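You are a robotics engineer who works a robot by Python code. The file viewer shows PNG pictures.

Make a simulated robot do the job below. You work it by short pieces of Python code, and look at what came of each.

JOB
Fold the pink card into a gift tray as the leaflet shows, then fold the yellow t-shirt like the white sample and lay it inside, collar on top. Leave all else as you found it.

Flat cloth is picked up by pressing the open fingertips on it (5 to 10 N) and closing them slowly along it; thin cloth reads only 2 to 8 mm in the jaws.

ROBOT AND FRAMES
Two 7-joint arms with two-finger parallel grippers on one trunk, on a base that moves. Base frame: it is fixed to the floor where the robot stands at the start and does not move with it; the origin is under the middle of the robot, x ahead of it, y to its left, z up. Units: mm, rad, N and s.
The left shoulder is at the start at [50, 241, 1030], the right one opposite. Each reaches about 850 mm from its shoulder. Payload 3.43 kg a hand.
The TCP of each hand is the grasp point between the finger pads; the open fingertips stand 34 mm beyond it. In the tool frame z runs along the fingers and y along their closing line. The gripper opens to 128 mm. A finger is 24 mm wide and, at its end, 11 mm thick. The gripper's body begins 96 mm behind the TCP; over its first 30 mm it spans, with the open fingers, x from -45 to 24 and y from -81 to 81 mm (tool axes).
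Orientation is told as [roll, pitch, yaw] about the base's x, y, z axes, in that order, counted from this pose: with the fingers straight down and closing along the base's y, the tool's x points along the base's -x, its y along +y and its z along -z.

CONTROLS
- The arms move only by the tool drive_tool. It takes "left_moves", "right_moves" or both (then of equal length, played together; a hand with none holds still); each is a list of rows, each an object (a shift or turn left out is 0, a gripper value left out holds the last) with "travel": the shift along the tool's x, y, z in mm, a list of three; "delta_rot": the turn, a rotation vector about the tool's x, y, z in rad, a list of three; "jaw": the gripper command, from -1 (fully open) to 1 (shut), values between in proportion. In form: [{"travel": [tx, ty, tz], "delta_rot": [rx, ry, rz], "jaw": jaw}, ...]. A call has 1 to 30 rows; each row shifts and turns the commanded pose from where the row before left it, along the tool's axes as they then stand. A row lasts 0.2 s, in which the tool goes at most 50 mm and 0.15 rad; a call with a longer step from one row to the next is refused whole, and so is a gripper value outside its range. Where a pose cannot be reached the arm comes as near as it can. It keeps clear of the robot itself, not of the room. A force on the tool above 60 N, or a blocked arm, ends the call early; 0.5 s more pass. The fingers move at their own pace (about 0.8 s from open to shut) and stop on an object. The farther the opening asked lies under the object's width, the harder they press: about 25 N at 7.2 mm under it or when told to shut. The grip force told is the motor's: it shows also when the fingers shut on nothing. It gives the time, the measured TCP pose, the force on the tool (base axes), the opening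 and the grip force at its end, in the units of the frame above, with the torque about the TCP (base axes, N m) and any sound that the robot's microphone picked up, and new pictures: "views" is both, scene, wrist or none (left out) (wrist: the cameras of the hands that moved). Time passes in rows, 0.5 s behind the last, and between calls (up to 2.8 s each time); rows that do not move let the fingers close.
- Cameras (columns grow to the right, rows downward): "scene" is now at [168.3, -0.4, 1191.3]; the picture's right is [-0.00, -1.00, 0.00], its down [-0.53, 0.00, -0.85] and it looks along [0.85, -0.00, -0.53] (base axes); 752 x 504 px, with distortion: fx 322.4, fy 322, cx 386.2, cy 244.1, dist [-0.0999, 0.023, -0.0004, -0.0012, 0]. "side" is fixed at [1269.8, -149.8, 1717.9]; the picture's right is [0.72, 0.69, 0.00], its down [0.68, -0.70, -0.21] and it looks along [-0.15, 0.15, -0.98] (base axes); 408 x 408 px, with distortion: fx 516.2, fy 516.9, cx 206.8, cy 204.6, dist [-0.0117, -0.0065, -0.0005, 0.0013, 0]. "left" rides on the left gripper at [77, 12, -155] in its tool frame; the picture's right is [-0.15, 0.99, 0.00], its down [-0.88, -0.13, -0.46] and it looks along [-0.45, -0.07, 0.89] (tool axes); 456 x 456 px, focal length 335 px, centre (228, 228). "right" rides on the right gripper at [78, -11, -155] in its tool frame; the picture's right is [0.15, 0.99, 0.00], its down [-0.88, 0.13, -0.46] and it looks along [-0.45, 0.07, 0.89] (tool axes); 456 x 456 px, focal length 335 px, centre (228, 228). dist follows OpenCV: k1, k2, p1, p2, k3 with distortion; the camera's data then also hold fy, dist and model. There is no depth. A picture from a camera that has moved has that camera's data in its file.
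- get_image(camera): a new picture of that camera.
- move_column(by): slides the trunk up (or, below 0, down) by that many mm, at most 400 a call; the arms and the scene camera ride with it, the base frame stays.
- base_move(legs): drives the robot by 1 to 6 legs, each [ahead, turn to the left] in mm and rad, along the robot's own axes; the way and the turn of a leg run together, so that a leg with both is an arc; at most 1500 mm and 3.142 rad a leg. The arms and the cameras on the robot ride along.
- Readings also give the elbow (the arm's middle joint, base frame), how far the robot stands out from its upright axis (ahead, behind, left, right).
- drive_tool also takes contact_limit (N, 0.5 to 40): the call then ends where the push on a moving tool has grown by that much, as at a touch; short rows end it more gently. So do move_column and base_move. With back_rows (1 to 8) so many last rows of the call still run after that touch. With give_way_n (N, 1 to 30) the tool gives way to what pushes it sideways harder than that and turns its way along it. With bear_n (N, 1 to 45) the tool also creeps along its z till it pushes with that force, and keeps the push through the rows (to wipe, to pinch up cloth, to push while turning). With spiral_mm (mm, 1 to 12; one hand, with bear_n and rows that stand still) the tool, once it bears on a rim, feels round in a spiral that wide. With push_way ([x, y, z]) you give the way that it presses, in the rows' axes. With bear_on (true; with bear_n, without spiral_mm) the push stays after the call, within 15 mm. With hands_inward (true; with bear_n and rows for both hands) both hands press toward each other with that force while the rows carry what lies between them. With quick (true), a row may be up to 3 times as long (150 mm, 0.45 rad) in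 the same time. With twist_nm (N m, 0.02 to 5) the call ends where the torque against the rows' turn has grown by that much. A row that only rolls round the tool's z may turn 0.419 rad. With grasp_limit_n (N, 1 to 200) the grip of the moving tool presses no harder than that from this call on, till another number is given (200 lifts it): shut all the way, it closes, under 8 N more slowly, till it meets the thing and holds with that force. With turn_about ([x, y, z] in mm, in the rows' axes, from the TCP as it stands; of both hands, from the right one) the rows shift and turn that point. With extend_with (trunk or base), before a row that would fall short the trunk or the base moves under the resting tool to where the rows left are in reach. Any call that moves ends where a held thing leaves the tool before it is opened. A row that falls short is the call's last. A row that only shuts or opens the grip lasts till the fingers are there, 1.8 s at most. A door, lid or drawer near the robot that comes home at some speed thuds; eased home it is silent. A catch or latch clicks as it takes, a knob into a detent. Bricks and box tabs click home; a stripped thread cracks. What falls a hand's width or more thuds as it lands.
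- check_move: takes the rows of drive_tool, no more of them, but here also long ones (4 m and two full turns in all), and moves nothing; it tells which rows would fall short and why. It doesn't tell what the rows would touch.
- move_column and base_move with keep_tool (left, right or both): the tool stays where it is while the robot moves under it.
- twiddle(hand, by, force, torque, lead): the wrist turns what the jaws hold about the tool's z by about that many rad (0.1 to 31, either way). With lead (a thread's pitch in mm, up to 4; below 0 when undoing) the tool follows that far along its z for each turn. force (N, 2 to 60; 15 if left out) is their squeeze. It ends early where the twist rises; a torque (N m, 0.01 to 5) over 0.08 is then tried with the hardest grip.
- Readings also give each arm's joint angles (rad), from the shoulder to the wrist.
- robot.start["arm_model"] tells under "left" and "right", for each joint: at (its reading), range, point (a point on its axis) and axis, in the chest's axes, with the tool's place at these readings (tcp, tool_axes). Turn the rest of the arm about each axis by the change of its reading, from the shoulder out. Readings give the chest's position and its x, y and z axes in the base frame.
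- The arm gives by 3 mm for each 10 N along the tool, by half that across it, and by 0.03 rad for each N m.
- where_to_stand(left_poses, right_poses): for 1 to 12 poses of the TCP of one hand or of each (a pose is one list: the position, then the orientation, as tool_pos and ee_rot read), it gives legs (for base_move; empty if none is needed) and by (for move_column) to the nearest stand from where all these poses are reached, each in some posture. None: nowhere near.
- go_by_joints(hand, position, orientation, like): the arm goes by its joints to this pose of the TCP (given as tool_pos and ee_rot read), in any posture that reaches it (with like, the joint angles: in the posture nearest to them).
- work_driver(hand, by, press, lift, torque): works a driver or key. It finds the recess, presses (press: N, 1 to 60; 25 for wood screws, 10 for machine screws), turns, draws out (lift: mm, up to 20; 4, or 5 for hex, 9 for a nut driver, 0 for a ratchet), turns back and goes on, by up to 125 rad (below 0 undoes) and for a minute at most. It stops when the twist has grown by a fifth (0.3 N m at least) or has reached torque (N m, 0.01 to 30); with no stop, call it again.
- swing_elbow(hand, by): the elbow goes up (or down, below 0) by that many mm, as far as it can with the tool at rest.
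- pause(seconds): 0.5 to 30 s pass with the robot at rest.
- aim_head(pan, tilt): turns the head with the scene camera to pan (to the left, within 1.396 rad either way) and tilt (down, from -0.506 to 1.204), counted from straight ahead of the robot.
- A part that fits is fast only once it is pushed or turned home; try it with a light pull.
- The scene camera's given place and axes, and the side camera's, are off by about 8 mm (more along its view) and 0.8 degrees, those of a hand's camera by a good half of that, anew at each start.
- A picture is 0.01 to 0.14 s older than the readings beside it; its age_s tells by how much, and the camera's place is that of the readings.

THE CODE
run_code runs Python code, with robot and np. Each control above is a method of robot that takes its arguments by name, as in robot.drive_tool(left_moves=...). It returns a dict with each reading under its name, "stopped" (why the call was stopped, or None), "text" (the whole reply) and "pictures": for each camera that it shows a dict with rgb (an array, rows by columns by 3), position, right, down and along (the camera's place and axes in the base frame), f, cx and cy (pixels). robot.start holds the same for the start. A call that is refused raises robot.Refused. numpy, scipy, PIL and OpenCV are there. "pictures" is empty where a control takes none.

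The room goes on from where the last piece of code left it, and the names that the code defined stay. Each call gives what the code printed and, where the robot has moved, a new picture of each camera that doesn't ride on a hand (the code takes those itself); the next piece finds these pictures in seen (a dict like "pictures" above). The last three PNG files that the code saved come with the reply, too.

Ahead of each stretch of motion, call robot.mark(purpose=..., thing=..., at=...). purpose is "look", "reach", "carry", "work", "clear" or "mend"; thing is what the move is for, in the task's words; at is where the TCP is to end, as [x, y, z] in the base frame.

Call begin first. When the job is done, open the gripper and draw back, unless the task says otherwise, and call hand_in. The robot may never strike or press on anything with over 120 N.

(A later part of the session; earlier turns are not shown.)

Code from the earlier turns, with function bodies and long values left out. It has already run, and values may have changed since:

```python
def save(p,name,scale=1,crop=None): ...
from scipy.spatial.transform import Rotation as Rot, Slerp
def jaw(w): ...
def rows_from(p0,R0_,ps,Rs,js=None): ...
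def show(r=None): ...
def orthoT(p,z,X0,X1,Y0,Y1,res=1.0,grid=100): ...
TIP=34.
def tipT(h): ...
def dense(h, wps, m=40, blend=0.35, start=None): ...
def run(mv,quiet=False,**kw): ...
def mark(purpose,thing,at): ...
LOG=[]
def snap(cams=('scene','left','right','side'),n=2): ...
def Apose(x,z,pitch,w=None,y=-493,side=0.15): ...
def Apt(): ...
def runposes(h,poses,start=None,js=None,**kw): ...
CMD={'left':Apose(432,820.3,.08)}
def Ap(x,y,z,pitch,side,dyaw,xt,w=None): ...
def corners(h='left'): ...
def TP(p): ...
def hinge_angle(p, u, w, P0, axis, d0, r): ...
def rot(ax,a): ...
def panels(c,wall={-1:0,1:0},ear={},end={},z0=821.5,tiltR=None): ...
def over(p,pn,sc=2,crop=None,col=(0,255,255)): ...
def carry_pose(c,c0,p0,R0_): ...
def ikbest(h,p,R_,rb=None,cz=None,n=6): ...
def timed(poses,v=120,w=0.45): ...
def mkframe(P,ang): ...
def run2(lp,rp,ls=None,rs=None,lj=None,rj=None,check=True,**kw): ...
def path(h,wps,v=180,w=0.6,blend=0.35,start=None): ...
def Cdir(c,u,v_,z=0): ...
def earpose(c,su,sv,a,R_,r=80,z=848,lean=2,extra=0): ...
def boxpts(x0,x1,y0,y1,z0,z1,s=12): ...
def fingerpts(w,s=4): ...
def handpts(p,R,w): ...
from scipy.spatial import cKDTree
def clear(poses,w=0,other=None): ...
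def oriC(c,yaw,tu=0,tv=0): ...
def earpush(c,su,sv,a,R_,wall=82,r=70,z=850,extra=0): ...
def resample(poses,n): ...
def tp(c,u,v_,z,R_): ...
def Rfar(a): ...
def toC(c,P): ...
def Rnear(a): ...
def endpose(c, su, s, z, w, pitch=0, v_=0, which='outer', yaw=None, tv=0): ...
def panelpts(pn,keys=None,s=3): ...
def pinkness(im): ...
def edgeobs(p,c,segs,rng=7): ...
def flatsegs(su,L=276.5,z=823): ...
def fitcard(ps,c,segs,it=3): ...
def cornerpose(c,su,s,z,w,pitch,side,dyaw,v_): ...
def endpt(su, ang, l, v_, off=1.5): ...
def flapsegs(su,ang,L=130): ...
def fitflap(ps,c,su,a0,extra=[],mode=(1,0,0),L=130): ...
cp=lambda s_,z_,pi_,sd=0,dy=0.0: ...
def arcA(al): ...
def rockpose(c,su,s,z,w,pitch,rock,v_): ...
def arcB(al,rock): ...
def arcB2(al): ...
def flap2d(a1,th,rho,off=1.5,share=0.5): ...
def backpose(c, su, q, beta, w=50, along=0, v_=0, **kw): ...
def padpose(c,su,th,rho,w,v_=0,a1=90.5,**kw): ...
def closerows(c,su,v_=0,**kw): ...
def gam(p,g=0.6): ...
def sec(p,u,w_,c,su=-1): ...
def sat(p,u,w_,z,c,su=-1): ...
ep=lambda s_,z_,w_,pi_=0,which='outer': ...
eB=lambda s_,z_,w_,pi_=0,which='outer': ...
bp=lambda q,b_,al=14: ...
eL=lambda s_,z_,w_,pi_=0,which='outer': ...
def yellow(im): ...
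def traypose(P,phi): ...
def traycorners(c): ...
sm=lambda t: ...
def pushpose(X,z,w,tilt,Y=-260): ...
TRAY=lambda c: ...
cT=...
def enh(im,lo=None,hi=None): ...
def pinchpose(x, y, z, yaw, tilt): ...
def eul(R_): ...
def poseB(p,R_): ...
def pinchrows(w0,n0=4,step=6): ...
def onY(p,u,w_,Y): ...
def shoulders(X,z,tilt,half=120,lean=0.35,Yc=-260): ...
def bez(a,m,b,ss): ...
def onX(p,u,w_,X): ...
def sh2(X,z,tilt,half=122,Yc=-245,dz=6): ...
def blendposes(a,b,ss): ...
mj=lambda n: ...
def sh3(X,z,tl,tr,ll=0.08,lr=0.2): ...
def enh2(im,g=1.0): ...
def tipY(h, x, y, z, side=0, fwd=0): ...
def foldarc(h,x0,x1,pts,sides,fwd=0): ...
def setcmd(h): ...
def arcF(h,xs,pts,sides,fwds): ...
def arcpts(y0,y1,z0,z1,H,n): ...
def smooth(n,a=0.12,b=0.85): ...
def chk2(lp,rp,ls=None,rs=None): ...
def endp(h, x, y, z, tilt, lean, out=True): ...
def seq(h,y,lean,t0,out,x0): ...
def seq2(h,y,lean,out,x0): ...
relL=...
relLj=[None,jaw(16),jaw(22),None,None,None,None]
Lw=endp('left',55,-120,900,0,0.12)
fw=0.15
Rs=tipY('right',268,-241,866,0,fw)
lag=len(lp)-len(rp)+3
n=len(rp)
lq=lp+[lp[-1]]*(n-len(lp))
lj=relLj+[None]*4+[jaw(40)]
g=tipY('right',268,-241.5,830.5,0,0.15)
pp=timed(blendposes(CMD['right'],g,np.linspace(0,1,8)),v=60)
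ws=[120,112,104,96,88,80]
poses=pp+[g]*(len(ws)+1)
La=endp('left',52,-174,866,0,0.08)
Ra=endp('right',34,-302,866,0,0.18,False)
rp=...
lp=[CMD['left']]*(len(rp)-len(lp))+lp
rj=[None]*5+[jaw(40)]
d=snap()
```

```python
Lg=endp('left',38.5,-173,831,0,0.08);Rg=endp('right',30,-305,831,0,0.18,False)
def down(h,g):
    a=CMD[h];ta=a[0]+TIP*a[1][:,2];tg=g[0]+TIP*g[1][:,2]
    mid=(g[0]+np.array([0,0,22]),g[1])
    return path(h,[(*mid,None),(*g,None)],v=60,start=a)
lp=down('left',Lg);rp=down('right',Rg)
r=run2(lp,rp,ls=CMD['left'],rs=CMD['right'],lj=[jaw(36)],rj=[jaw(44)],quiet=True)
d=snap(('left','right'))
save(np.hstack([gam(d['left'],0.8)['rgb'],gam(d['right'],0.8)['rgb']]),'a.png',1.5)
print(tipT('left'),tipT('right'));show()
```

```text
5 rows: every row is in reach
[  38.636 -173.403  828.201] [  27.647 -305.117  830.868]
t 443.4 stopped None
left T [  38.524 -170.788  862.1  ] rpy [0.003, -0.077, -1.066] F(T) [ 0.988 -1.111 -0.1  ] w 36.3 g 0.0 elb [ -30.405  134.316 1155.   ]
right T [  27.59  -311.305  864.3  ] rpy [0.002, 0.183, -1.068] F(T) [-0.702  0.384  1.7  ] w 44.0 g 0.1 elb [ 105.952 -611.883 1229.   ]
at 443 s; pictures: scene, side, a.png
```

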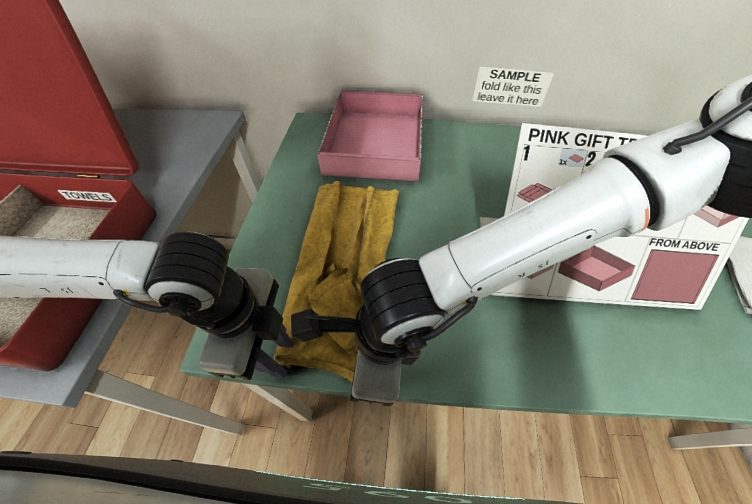

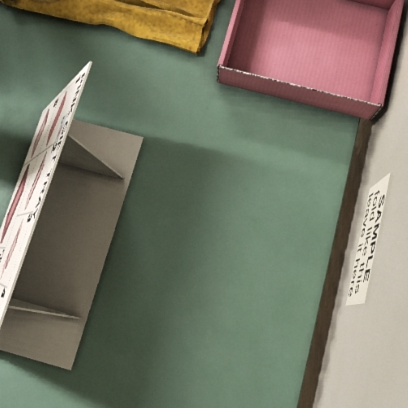

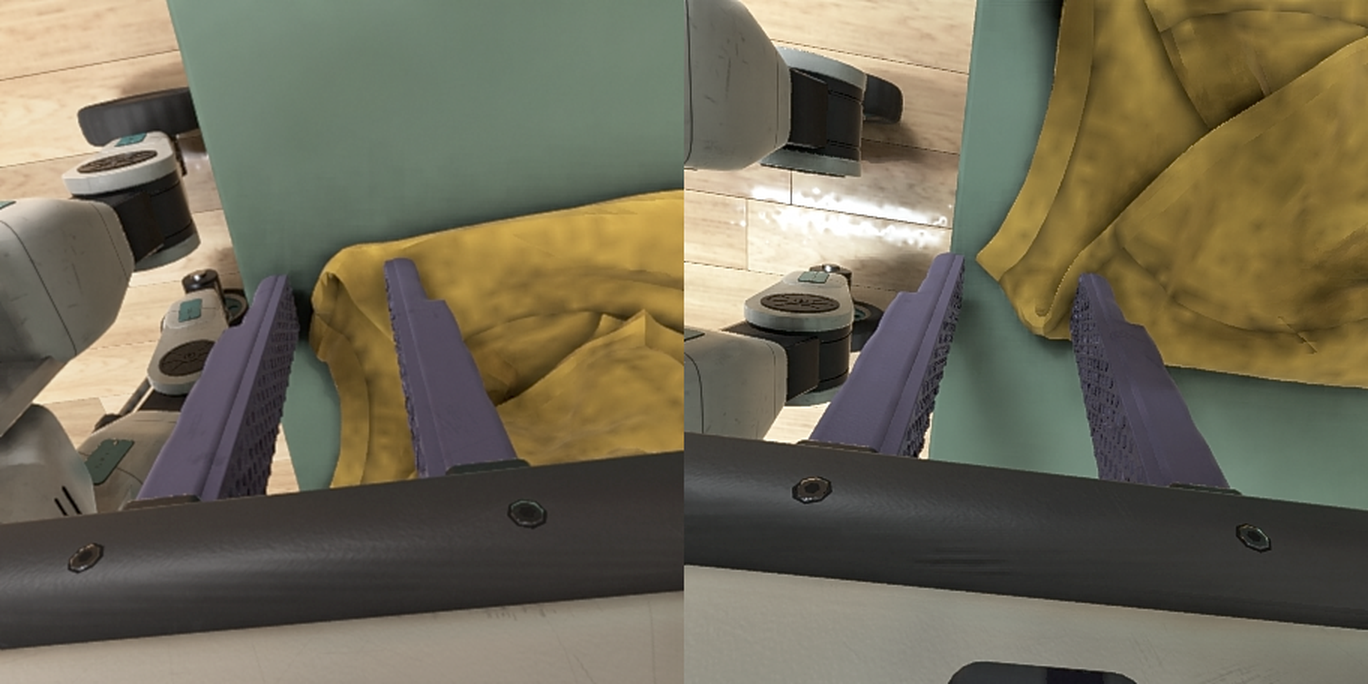

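```python
Lr=[{}]*5+[{'jaw':jaw(w)} for w in (31,26,21,16,12)]+[{'jaw':1.0}]+[{}]*3
Rr=rows_from(*CMD['right'],[CMD['right'][0]+np.array([3,0,0])],[CMD['right'][1]])+[{}]*4+[{'jaw':jaw(w)} for w in (38,31,24,18,12)]+[{'jaw':1.0}]+[{}]*3
r=run({'left_moves':Lr,'right_moves':Rr},bear_n=7);setcmd('left');setcmd('right')
d=snap(('left','right','scene'))
save(np.hstack([gam(d['left'],0.8)['rgb'],gam(d['right'],0.8)['rgb']]),'a.png',1.5)
print(tipT('left'),tipT('right'))
```

```text
t 459.6 stopped None
left T [  38.627 -171.642  858.7  ] rpy [0.009, -0.085, -1.07] F(T) [ 1.491 -0.817  6.4  ] w 3.5 g 24.5 elb [ -32.159  135.276 1152.   ]
right T [  30.609 -309.538  859.3  ] rpy [0.005, 0.183, -1.066] F(T) [-1.326 -0.756  8.   ] w 3.3 g 8.1 elb [ 106.432 -611.006 1224.   ]
left_mean force [1.63, 0.38, 6.95]
right_mean force [-0.29, -1.34, 6.46]
[  38.932 -174.528  824.824] [  30.756 -303.35   825.868]
at 460 s; pictures: scene, side, a.png
```

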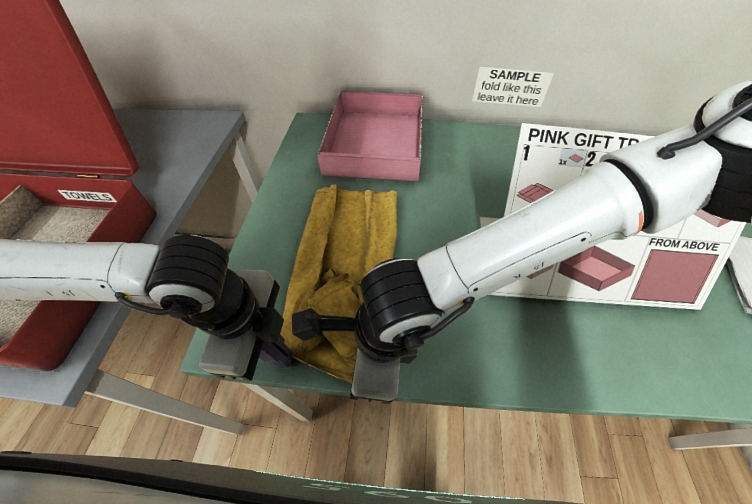

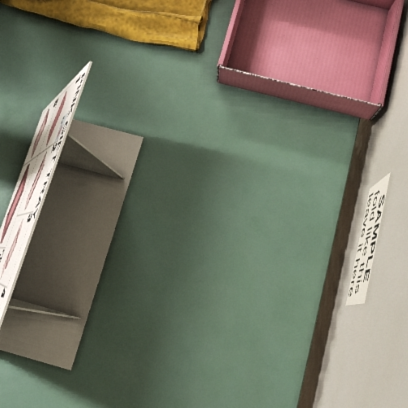

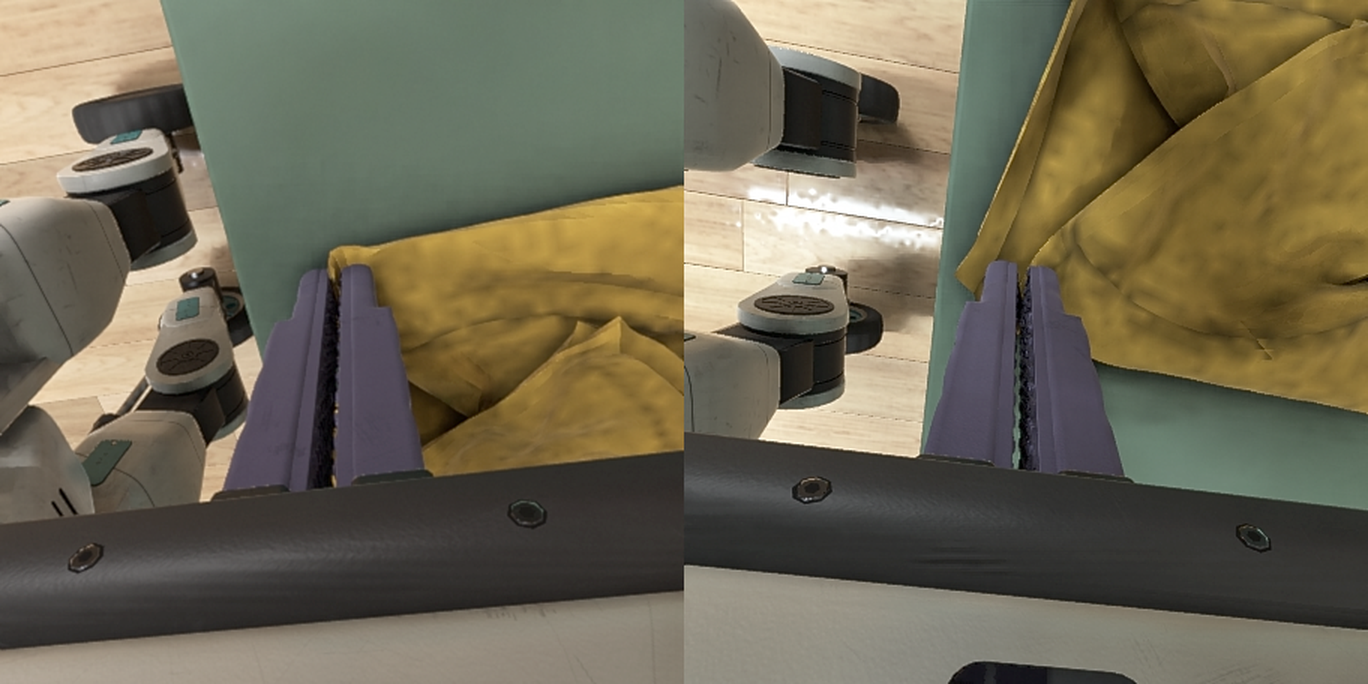

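```python
def both(x,z,t,dx=-3,dz=3):
    return endp('left',x,-174,z,t,0.08),endp('right',x+dx,-304,z+dz,t,0.18,False)
def path2(wps,v=150,w=0.5,blend=0.35):
    out=[]
    D=[dense(h,[(*wp[i],None) for wp in wps],blend=blend,start=CMD[h]) for i,h in enumerate(('left','right'))]
    Ls=timed(list(zip(D[0][1],D[0][2].as_matrix())),v,w);n=len(Ls)
    # same progress for the right hand
    P=D[1][1];RR=D[1][2];s=np.r_[0,np.cumsum(np.linalg.norm(np.diff(P,axis=0),axis=1)+1e-6)];s/=s[-1]
    PL=np.array([CMD['left'][0]]+[a for a,b in Ls]);sl=np.cumsum(np.linalg.norm(np.diff(PL,axis=0),axis=1));sl/=sl[-1];sl=np.clip(sl,0,1)
    Rs=list(zip(np.stack([np.interp(sl,s,P[:,k]) for k in range(3)],1),Slerp(s,RR)(sl).as_matrix()))
    return Ls,Rs
for xt,zt,tt in ((5,1070,-0.2),(-15,1055,-0.28),(-35,1040,-0.35)):
    lp,rp=path2([both(40,870,-0.02,-6,2),both(30,970,-0.1),both(xt,zt,tt)],v=130)
    tail=[both(15,1025,-0.2),both(90,990,-0.25),both(160,925,-0.3),both(195,860,-0.35),both(225,860,-0.35)]
    print(xt,zt,tt);chk2(lp+[a for a,b in tail],rp+[b for a,b in tail])
```

```text
5 1070 -0.2
16 rows: every row is in reach
-15 1055 -0.28
16 rows: every row is in reach
-35 1040 -0.35
16 rows: every row is in reach
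at 460 s; pictures: scene, side
```

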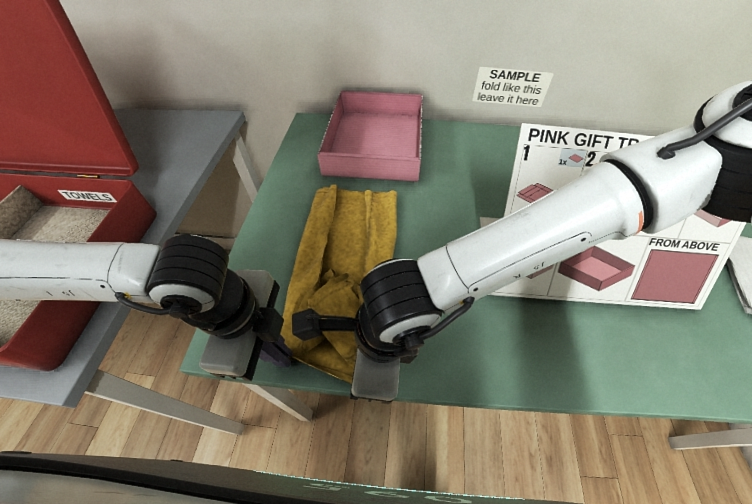

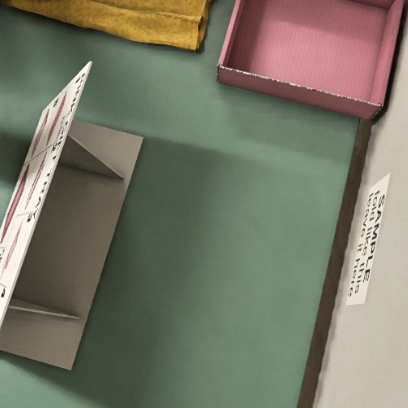

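```python
lp,rp=path2([both(40,870,-0.02,-6,2),both(30,965,-0.1),both(-12,1048,-0.27)],v=110)
mark('work','yellow t-shirt, folded in half',rp[-1][0])
r=run2(lp,rp,ls=CMD['left'],rs=CMD['right'])
d=snap()
save(np.hstack([gam(d['left'],0.8)['rgb'],gam(d['right'],0.8)['rgb']]),'a.png',1.5)
save(np.hstack([orthoT(d['side'],826,-60,420,-420,-100,0.6,50),orthoT(d['right'],826,-60,420,-420,-100,0.6,50),orthoT(d['left'],826,-60,420,-420,-100,0.6,50)]),'b.png')
print(tipT('left'),tipT('right'))
```

```text
12 rows: every row is in reach
t 462.4 stopped None
left T [  -1.933 -172.006 1081.1  ] rpy [-0.276, -0.072, -1.045] F(T) [ 1.157 -0.177 -0.5  ] w 3.5 g 25.0 elb [ -13.489  131.893 1252.   ]
right T [  -5.082 -310.173 1083.4  ] rpy [-0.281, 0.171, -1.12] F(T) [-0.359 -0.031 -0.8  ] w 3.3 g 7.0 elb [  87.93  -651.039 1316.1  ]
[ -11.137 -174.588 1048.472] [ -14.22  -304.149 1051.21 ]
at 463 s; pictures: scene, side, a.png, b.png
```

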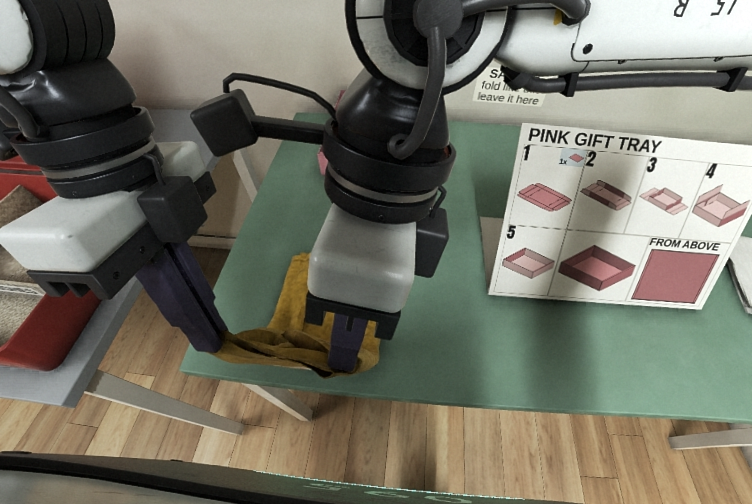

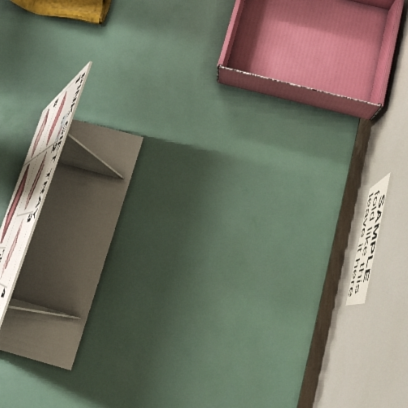

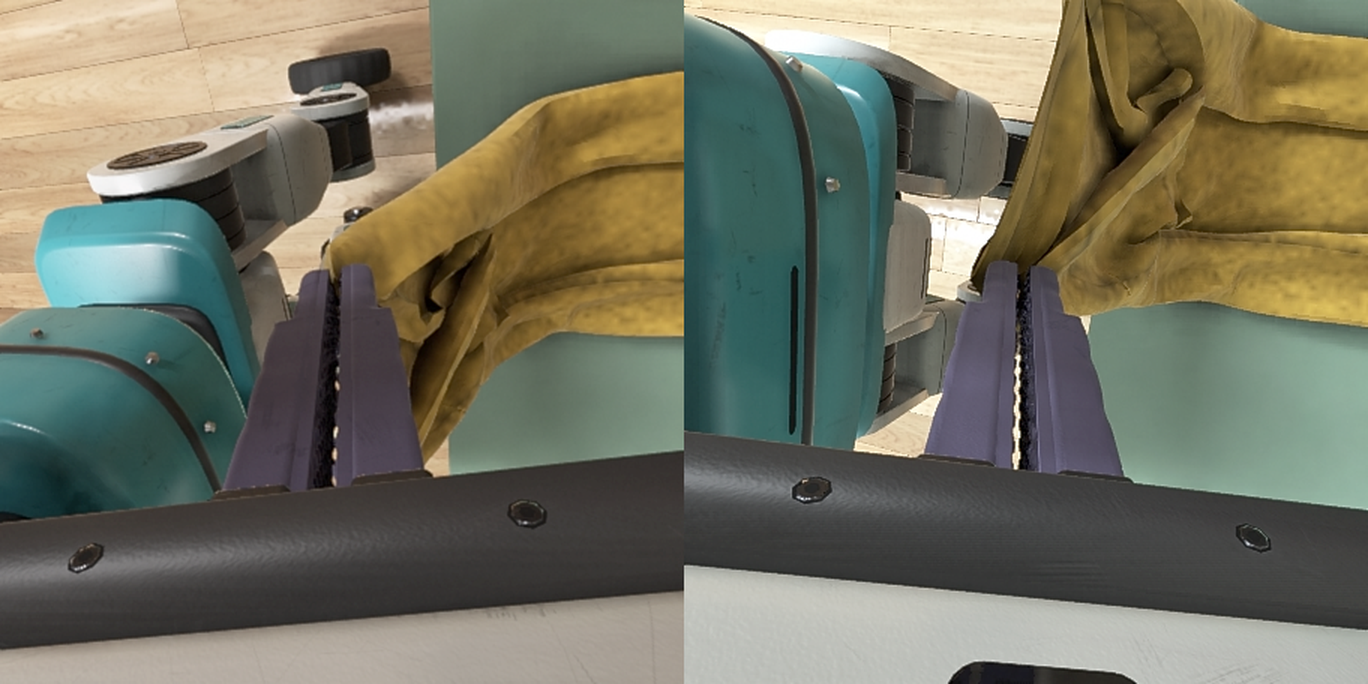

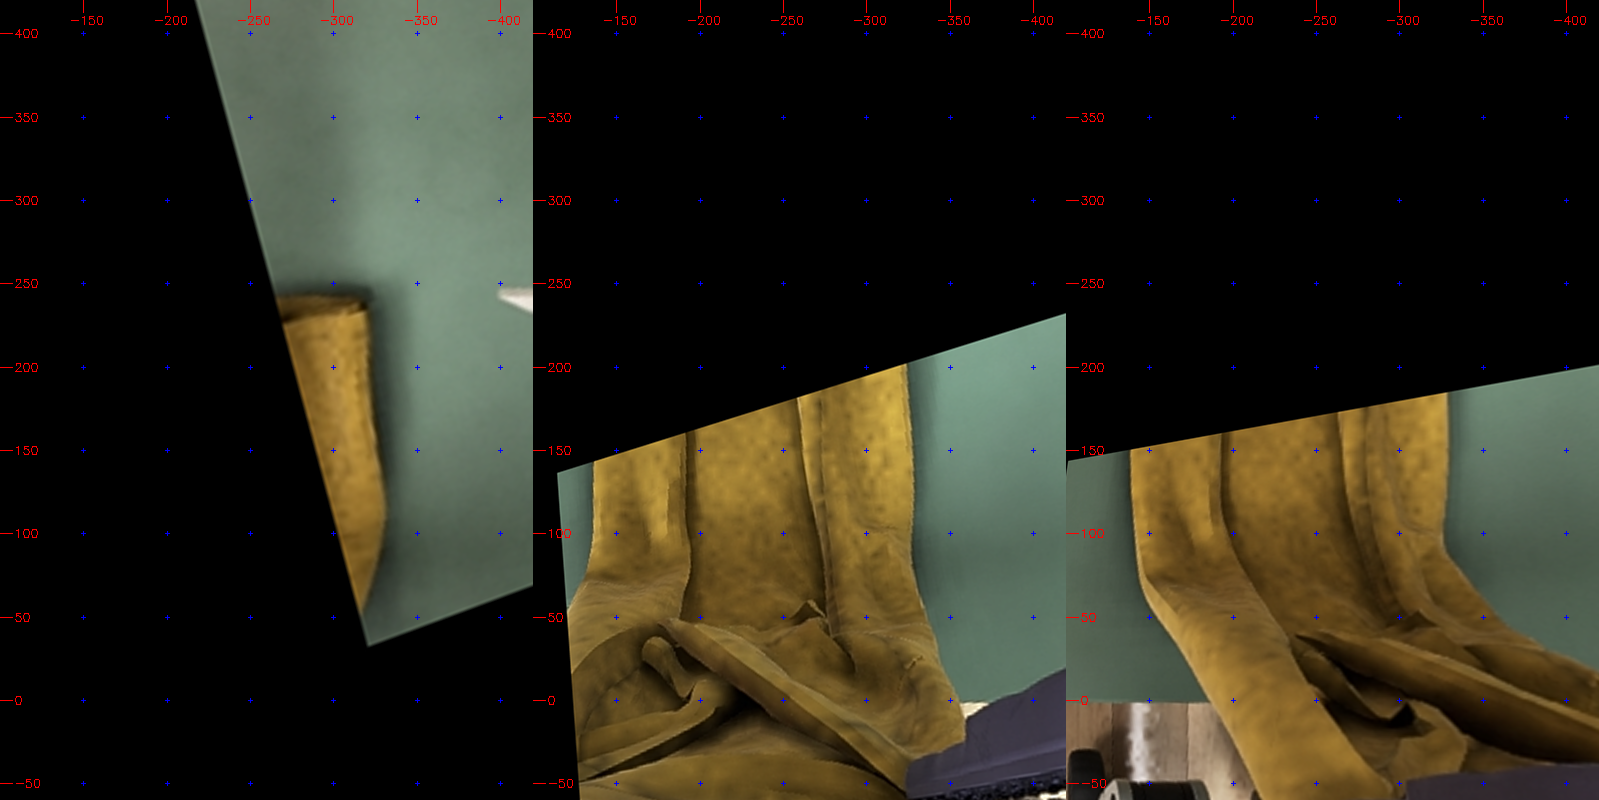

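```python
lp,rp=path2([both(45,1024,-0.25),both(118,992,-0.28,0,2),both(178,935,-0.33,3,2),both(208,880,-0.38,5,2),both(216,850,-0.4,6,2)],v=125)
c=chk2(lp+[both(240,850,-0.36,6,2)[0]],rp+[both(240,850,-0.36,6,2)[1]])
print(clear(rp,10).min(0))
if 'every row' in c['text']:
    mark('work','yellow t-shirt, folded in half',rp[-1][0])
    r=run2(lp,rp,ls=CMD['left'],rs=CMD['right'])
    d=snap()
    save(np.hstack([gam(d['left'],0.8)['rgb'],gam(d['right'],0.8)['rgb']]),'a.png',1.5)
    save(np.hstack([orthoT(d['scene'],835,-20,320,-400,-100,0.55,50),orthoT(d['right'],835,-20,320,-400,-100,0.55,50),orthoT(d['left'],835,-20,320,-400,-100,0.55,50)]),'b.png')
    print(tipT('left'),tipT('right'))
```

```text
16 rows: every row is in reach
[116. 446. 999.]
15 rows: every row is in reach
t 466.2 stopped None
left T [ 229.067 -171.151  880.6  ] rpy [-0.398, -0.065, -1.04] F(T) [-1.746  1.184 -0.1  ] w 3.5 g 24.9 elb [  75.851    7.723 1166.   ]
right T [ 235.094 -310.467  881.3  ] rpy [-0.408, 0.161, -1.14] F(T) [-1.963  0.163  0.1  ] w 3.3 g 6.9 elb [  93.003 -527.264 1165.   ]
[ 215.956 -173.578  849.324] [ 221.988 -304.53   850.494]
at 466 s; pictures: scene, side, a.png, b.png
```

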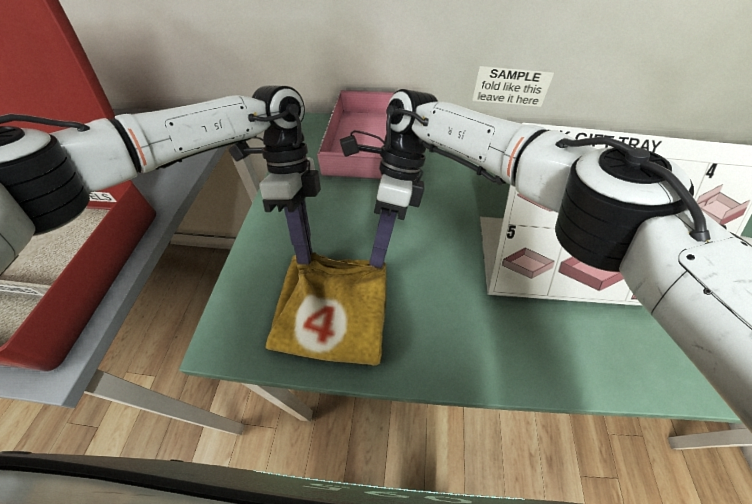

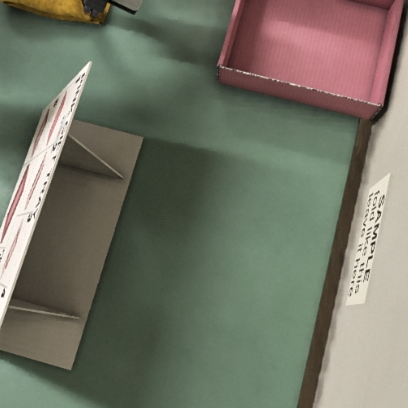

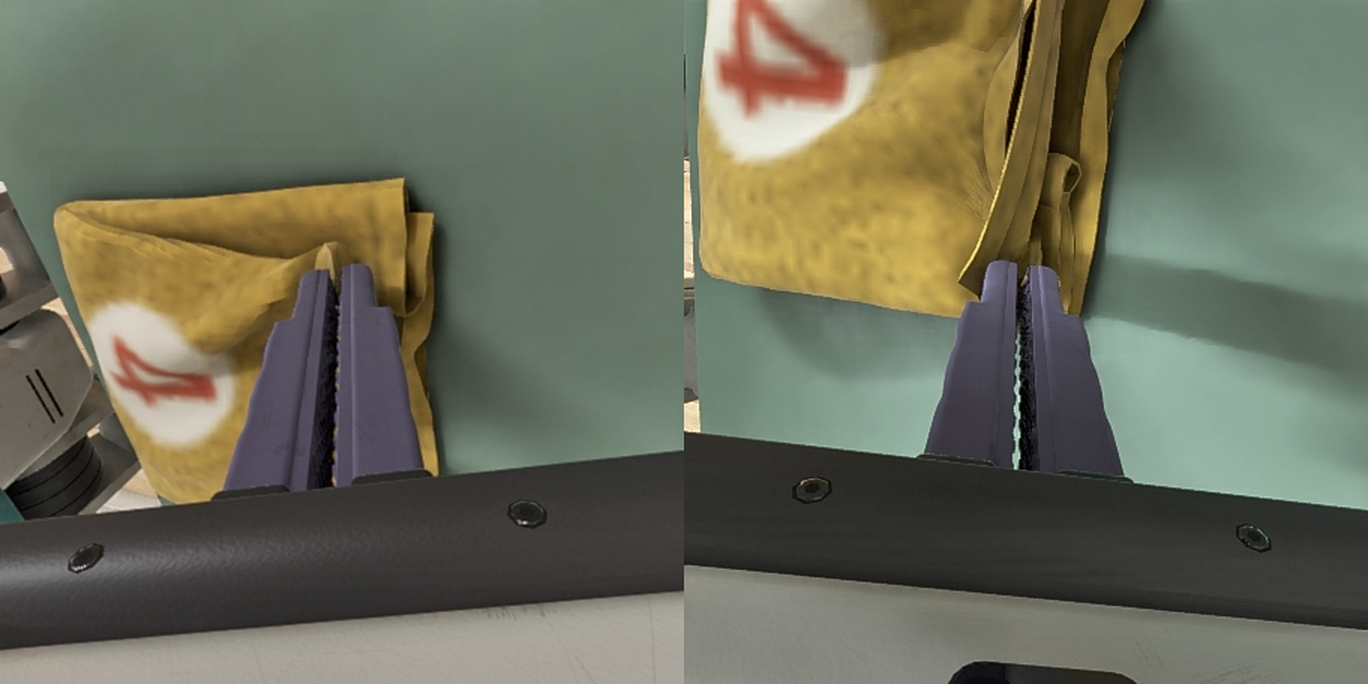

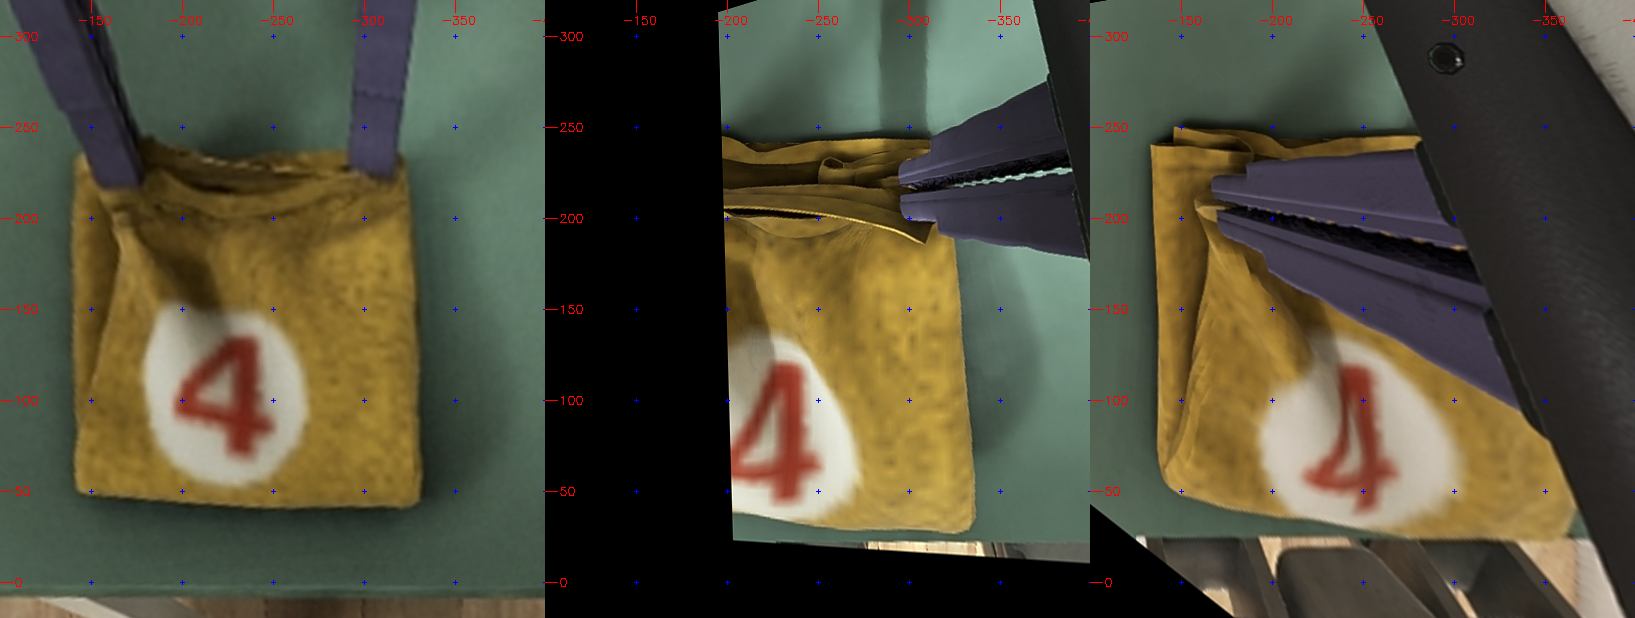

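```python
def both2(x,z,t,dy=9,dx=6,dz=2):
    return endp('left',x,-174+dy,z,t,0.08),endp('right',x+dx,-304+dy,z+dz,t,0.18,False)
S=[both2(218,849,-0.4,3),both2(220,847,-0.4,7),both2(222,846,-0.4),both2(223,846,-0.4),both2(224,846,-0.4),both2(226,845,-0.39),both2(231,844,-0.37),both2(239,843,-0.34),both2(248,843,-0.31),both2(255,848,-0.28),both2(258,862,-0.24),both2(258,880,-0.2),both2(258,890,-0.18)]
js=[None,None,jaw(16),jaw(24)]
mark('clear','yellow t-shirt, shoulders',S[-1][1][0])
r=run2([a for a,b in S],[b for a,b in S],ls=CMD['left'],rs=CMD['right'],lj=js,rj=js)
d=snap()
save(np.hstack([gam(d['left'],0.8)['rgb'],gam(d['right'],0.8)['rgb']]),'a.png',1.5)
save(np.hstack([orthoT(d['scene'],840,-20,320,-400,-100,0.55,50),orthoT(d['right'],840,-20,320,-400,-100,0.55,50),orthoT(d['left'],840,-20,320,-400,-100,0.55,50)]),'b.png')
```

```text
13 rows: every row is in reach
t 474.2 stopped None
left T [ 264.23  -161.903  923.   ] rpy [-0.181, -0.073, -1.056] F(T) [ 1.884  0.109 -0.2  ] w 24.4 g 0.1 elb [  67.915   34.871 1194.   ]
right T [ 270.32  -301.938  923.5  ] rpy [-0.187, 0.175, -1.103] F(T) [-0.919 -0.637  0.   ] w 24.2 g 0.1 elb [ 102.777 -553.138 1202.   ]
at 474 s; pictures: scene, side, a.png, b.png
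```

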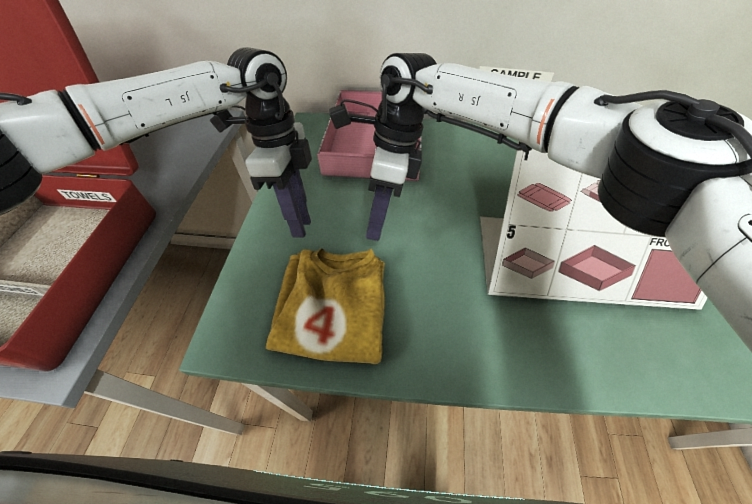

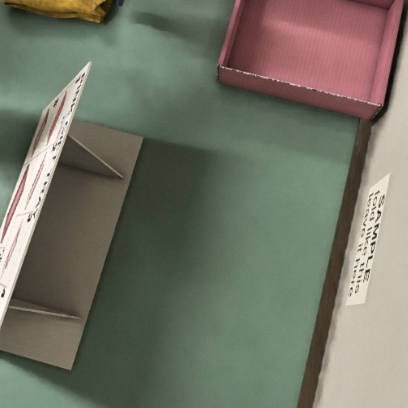

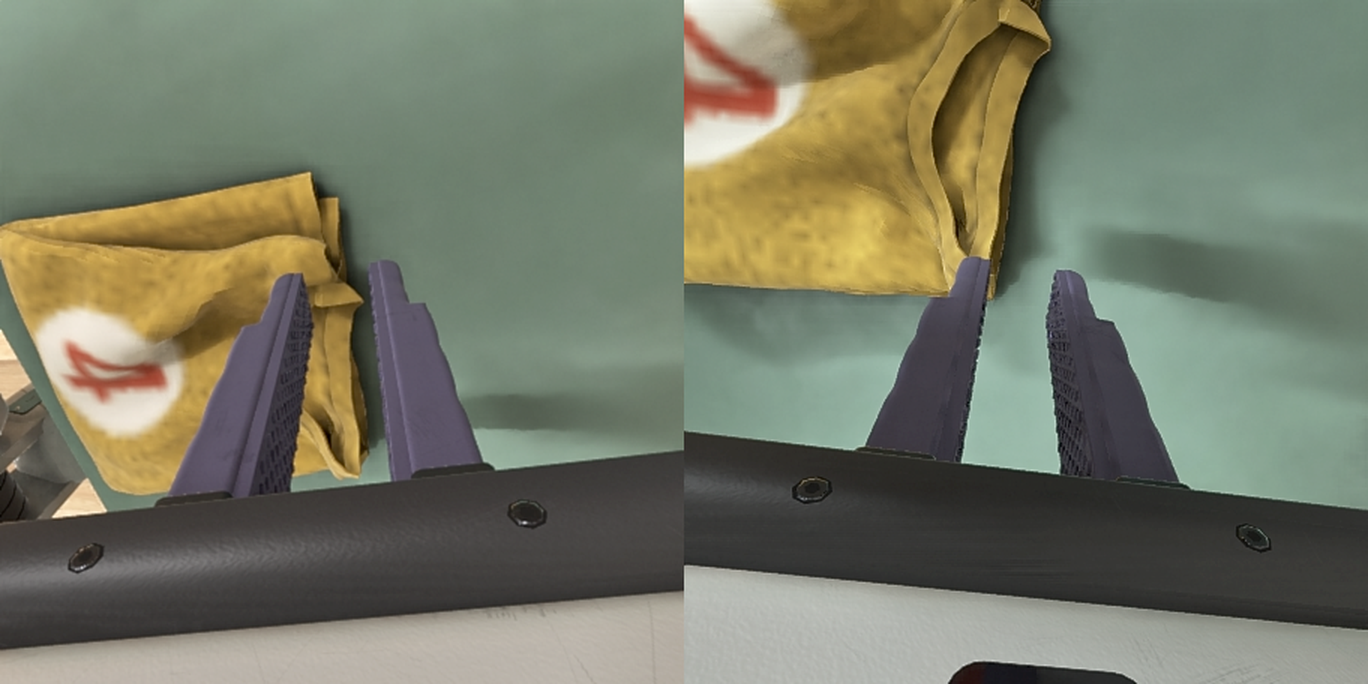

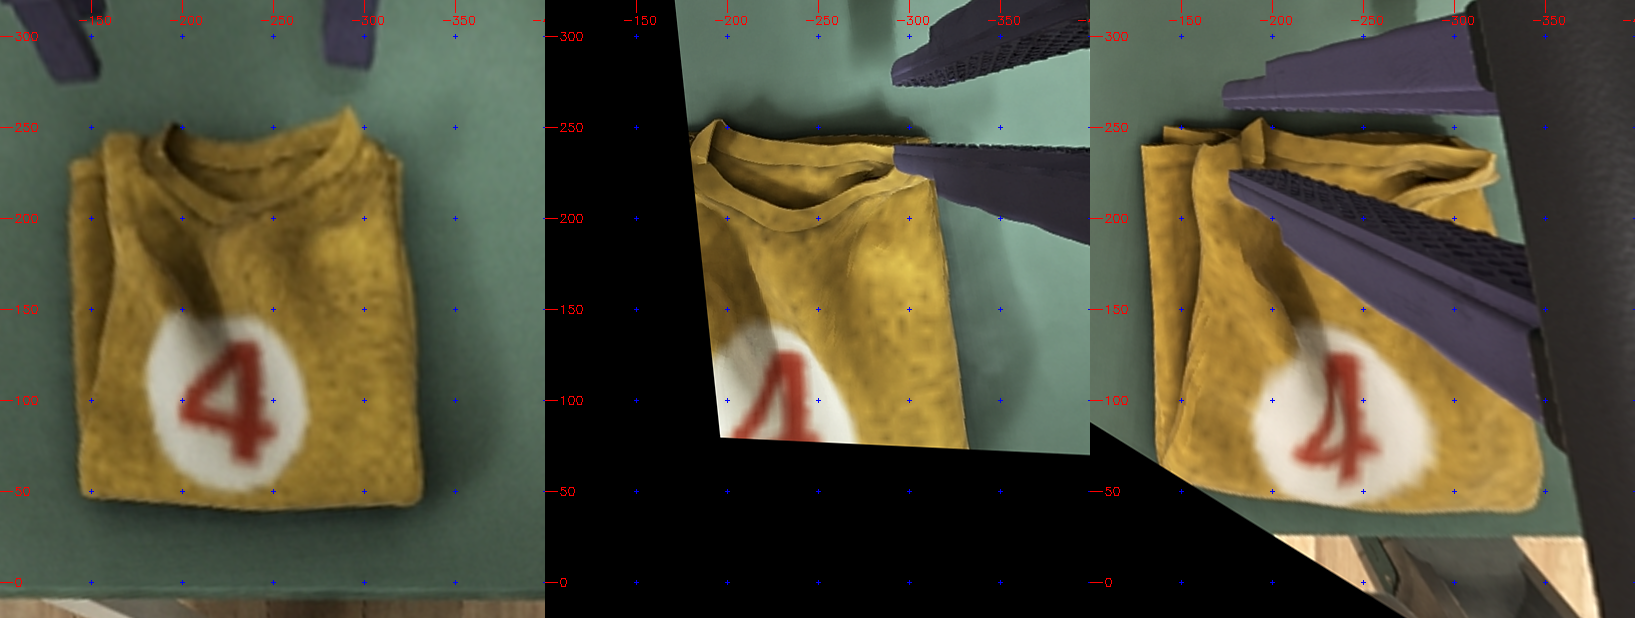

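```python
d=LOG[-1]
save(np.hstack([over(d['scene'],TRAY(cT),3,(290,70,450,200)) if isinstance(over(d['scene'],TRAY(cT),3,(290,70,450,200)),np.ndarray) else np.array(over(d['scene'],TRAY(cT),3,(290,70,450,200)))]),'a.png')
def hook(Xin,t,w,depth=24,Y=-261,lean=0.06):
    # far pad touches the rim's inner edge at X=Xin
    fx,fz=Xin+depth*np.sin(t),886-depth*np.cos(t)
    return endp('left',fx-w/2*np.cos(t),Y,fz-w/2*np.sin(t),t,lean)
Rw=endp('right',150,-405,905,0,0.18,False)
h0=hook(496,0.46,36)
up=(h0[0]+np.array([0,0,62]),h0[1])
lp=path('left',[(*endp('left',330,-190,930,0.1,0.07),None),(*up,None),(*h0,None)],v=150,w=0.6,blend=0.3,start=CMD['left'])
rp=timed(blendposes(CMD['right'],Rw,np.linspace(0,1,10)),v=130)
print(len(lp),len(rp));rq=rp+[rp[-1]]*(len(lp)-len(rp))
print(np.array([clear([b],24,other=(*a,36))[0] for a,b in zip(lp,rq)]).T)
ss_=np.linspace(0,1,8)
pull=[hook(496+(291-496)*s,0.46-0.36*s,36-18*s) for s in ss_]
print(clear(pull,36,other=(*Rw,24)).min(0))
chk2(lp+pull,rp)
# later: transfer poses
def both3(x,z,t,yc=-261,half=66): return endp('left',x,yc+half,z,t,0.08),endp('right',x,yc-half,z+1,t,0.18,False)
for tt in (0.45,0.5,0.55):
    S=[both3(230,900,-0.1,-237),both3(225,828,-0.1,-237),both3(215,950,0,-240),both3(240,1085,0.05,-250),both3(320,1085,0.15),both3(325,1005,0.2),both3(410,940,0.35),both3(468,850,tt-0.05),both3(490,850,tt),both3(480,930,tt)]
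    print(tt,clear([b for a,b in S],24).min(0));chk2([a for a,b in S],[b for a,b in S])
```

```text
12 8
[[134. 127. 109.  94.  83.  76.  76.  78.  78.  78.  78.  78.]
 [444. 458. 477. 497. 518. 539. 557. 566. 566. 566. 566. 566.]
 [ 40.  44.  50.  56.  71.  96. 122. 142. 142. 146. 143. 141.]]
[218. 355.  68.]
20 rows: every row is in reach
0.45 [ 94. 447. 999.]
10 rows: right hand would fall short: row 8, 9, 10 (row 8: the arm is stretched; short by 24.0 mm and 0.017 rad; the last pose is in reach with the trunk moved by -50.0 mm; with extend_with the robot looks for a place from which the rows are in reach)
0.5 [ 90. 447. 999.]
10 rows: right hand would fall short: row 8, 9, 10 (row 8: the arm is stretched; short by 7.0 mm and 0.0 rad; another posture of the arm reaches the last pose; with extend_with the robot looks for a place from which the rows are in reach)
0.55 [ 89. 447. 999.]
10 rows: right hand would fall short: row 9 (row 9: the arm is stretched; short by 10.0 mm and 0.017 rad; another posture of the arm reaches the last pose; with extend_with the robot looks for a place from which the rows are in reach)
at 474 s; pictures: scene, side, a.png
```

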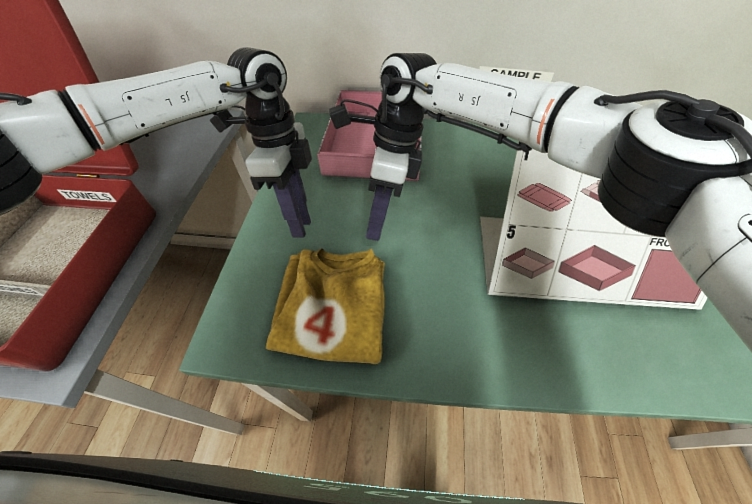

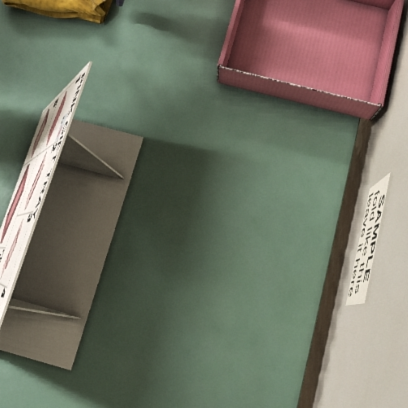

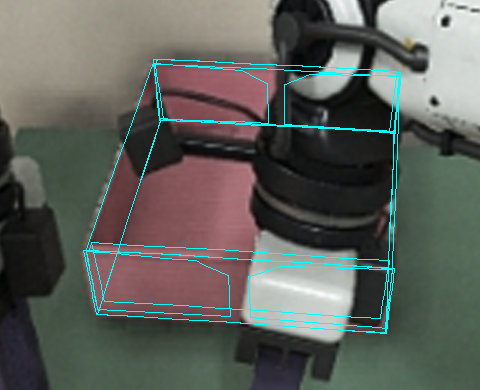

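```python
def traypts(X0,Yc=-261):
    P=[]
    for z in np.arange(824,887,4.):
        for x in np.arange(X0,X0+297,4.): P+=[[x,Yc+118.5,z],[x,Yc-118.5,z],[x,Yc+115.5,z],[x,Yc-115.5,z]]
        for y in np.arange(Yc-118,Yc+119,4.): P+=[[X0,y,z],[X0+9,y,z],[X0+287,y,z],[X0+296,y,z]]
    P=np.array(P);top=P[P[:,2]==884].copy();top[:,2]=886
    return cKDTree(np.vstack([P,top]))
def cltray(poses,w,K): return [round(float(K.query(handpts(p,R,w))[0].min())) for p,R in poses]
K=traypts(280)
def both3(x,z,t,yc=-261,half=66,lr=0.18): return endp('left',x,yc+half,z,t,0.08),endp('right',x,yc-half,z+1,t,lr,False)
for tt,lr in ((0.55,0.25),(0.6,0.25),(0.55,0.3)):
    S=[both3(230,900,-0.1,-237),both3(225,828,-0.1,-237),both3(215,950,0,-240),both3(240,1085,0.05,-250),both3(320,1085,0.15),both3(325,1005,0.2),both3(410,940,0.38,lr=lr),both3(468,850,tt-0.05,lr=lr),both3(490,850,tt,lr=lr),both3(480,930,tt,lr=lr)]
    print(tt,lr,clear([b for a,b in S],24).min(0),cltray([a for a,b in S],24,K),cltray([b for a,b in S],24,K));chk2([a for a,b in S],[b for a,b in S])
```

```text
0.55 0.25 [ 67. 447. 999.] [29, 20, 76, 200, 195, 114, 58, 32, 32, 49] [29, 20, 76, 200, 195, 114, 58, 21, 20, 49]
10 rows: right hand would fall short: row 9 (row 9: the arm is stretched; short by 3.0 mm and 0.0 rad; another posture of the arm reaches the last pose; with extend_with the robot looks for a place from which the rows are in reach)
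0.6 0.25 [ 68. 447. 999.] [29, 20, 76, 200, 195, 114, 58, 32, 28, 48] [29, 20, 76, 200, 195, 114, 58, 20, 19, 48]
10 rows: every row is in reach
0.55 0.3 [ 51. 447. 999.] [29, 20, 76, 200, 195, 114, 58, 32, 32, 49] [29, 20, 76, 200, 195, 114, 58, 18, 17, 48]
10 rows: every row is in reach
at 474 s; pictures: scene, side
```

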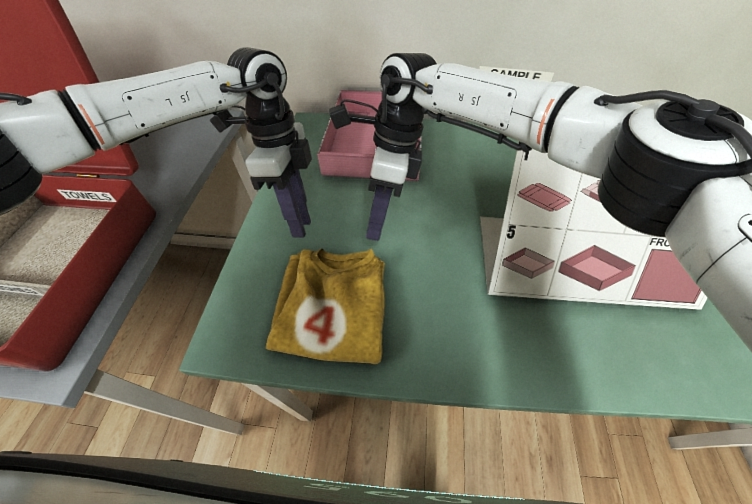

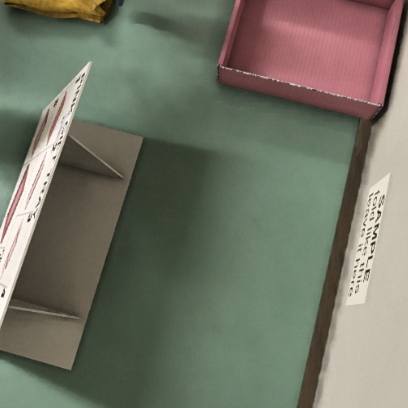

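```python
Rw=endp('right',135,-405,905,0,0.18,False)
h0=hook(495,0.46,36)
up=(h0[0]+np.array([0,0,62]),h0[1])
lp=path('left',[(*endp('left',330,-190,930,0.1,0.07),None),(*up,None),(*h0,None)],v=130,w=0.6,blend=0.25,start=CMD['left'])
rp=timed(blendposes(CMD['right'],Rw,np.linspace(0,1,10)),v=130)
print(cltray(lp,36,traypts(482)))
mark('reach','pink gift tray, near wall',h0[0])
r=run2(lp,rp,ls=CMD['left'],rs=CMD['right'],lj=[jaw(36)],rj=[jaw(40)])
d=snap()
save(np.hstack([gam(d['left'],0.8)['rgb'],gam(d['right'],0.8)['rgb']]),'a.png',1.5);print(tipT('left'))
```

```text
[170, 164, 146, 125, 102, 80, 61, 48, 41, 22, 9, 8, 4]
13 rows: every row is in reach
t 477.4 stopped None
left T [ 474.927 -257.671  885.1  ] rpy [0.456, -0.047, -1.096] F(T) [3.473 0.721 1.2  ] w 35.4 g 0.0 elb [  98.198 -136.768 1161.   ]
right T [ 135.246 -411.188  937.7  ] rpy [-0.009, 0.176, -1.075] F(T) [-0.127  0.184  0.1  ] w 40.3 g 0.1 elb [  72.346 -731.548 1261.   ]
[ 489.856 -259.497  854.608]
at 477 s; pictures: scene, side, a.png
```

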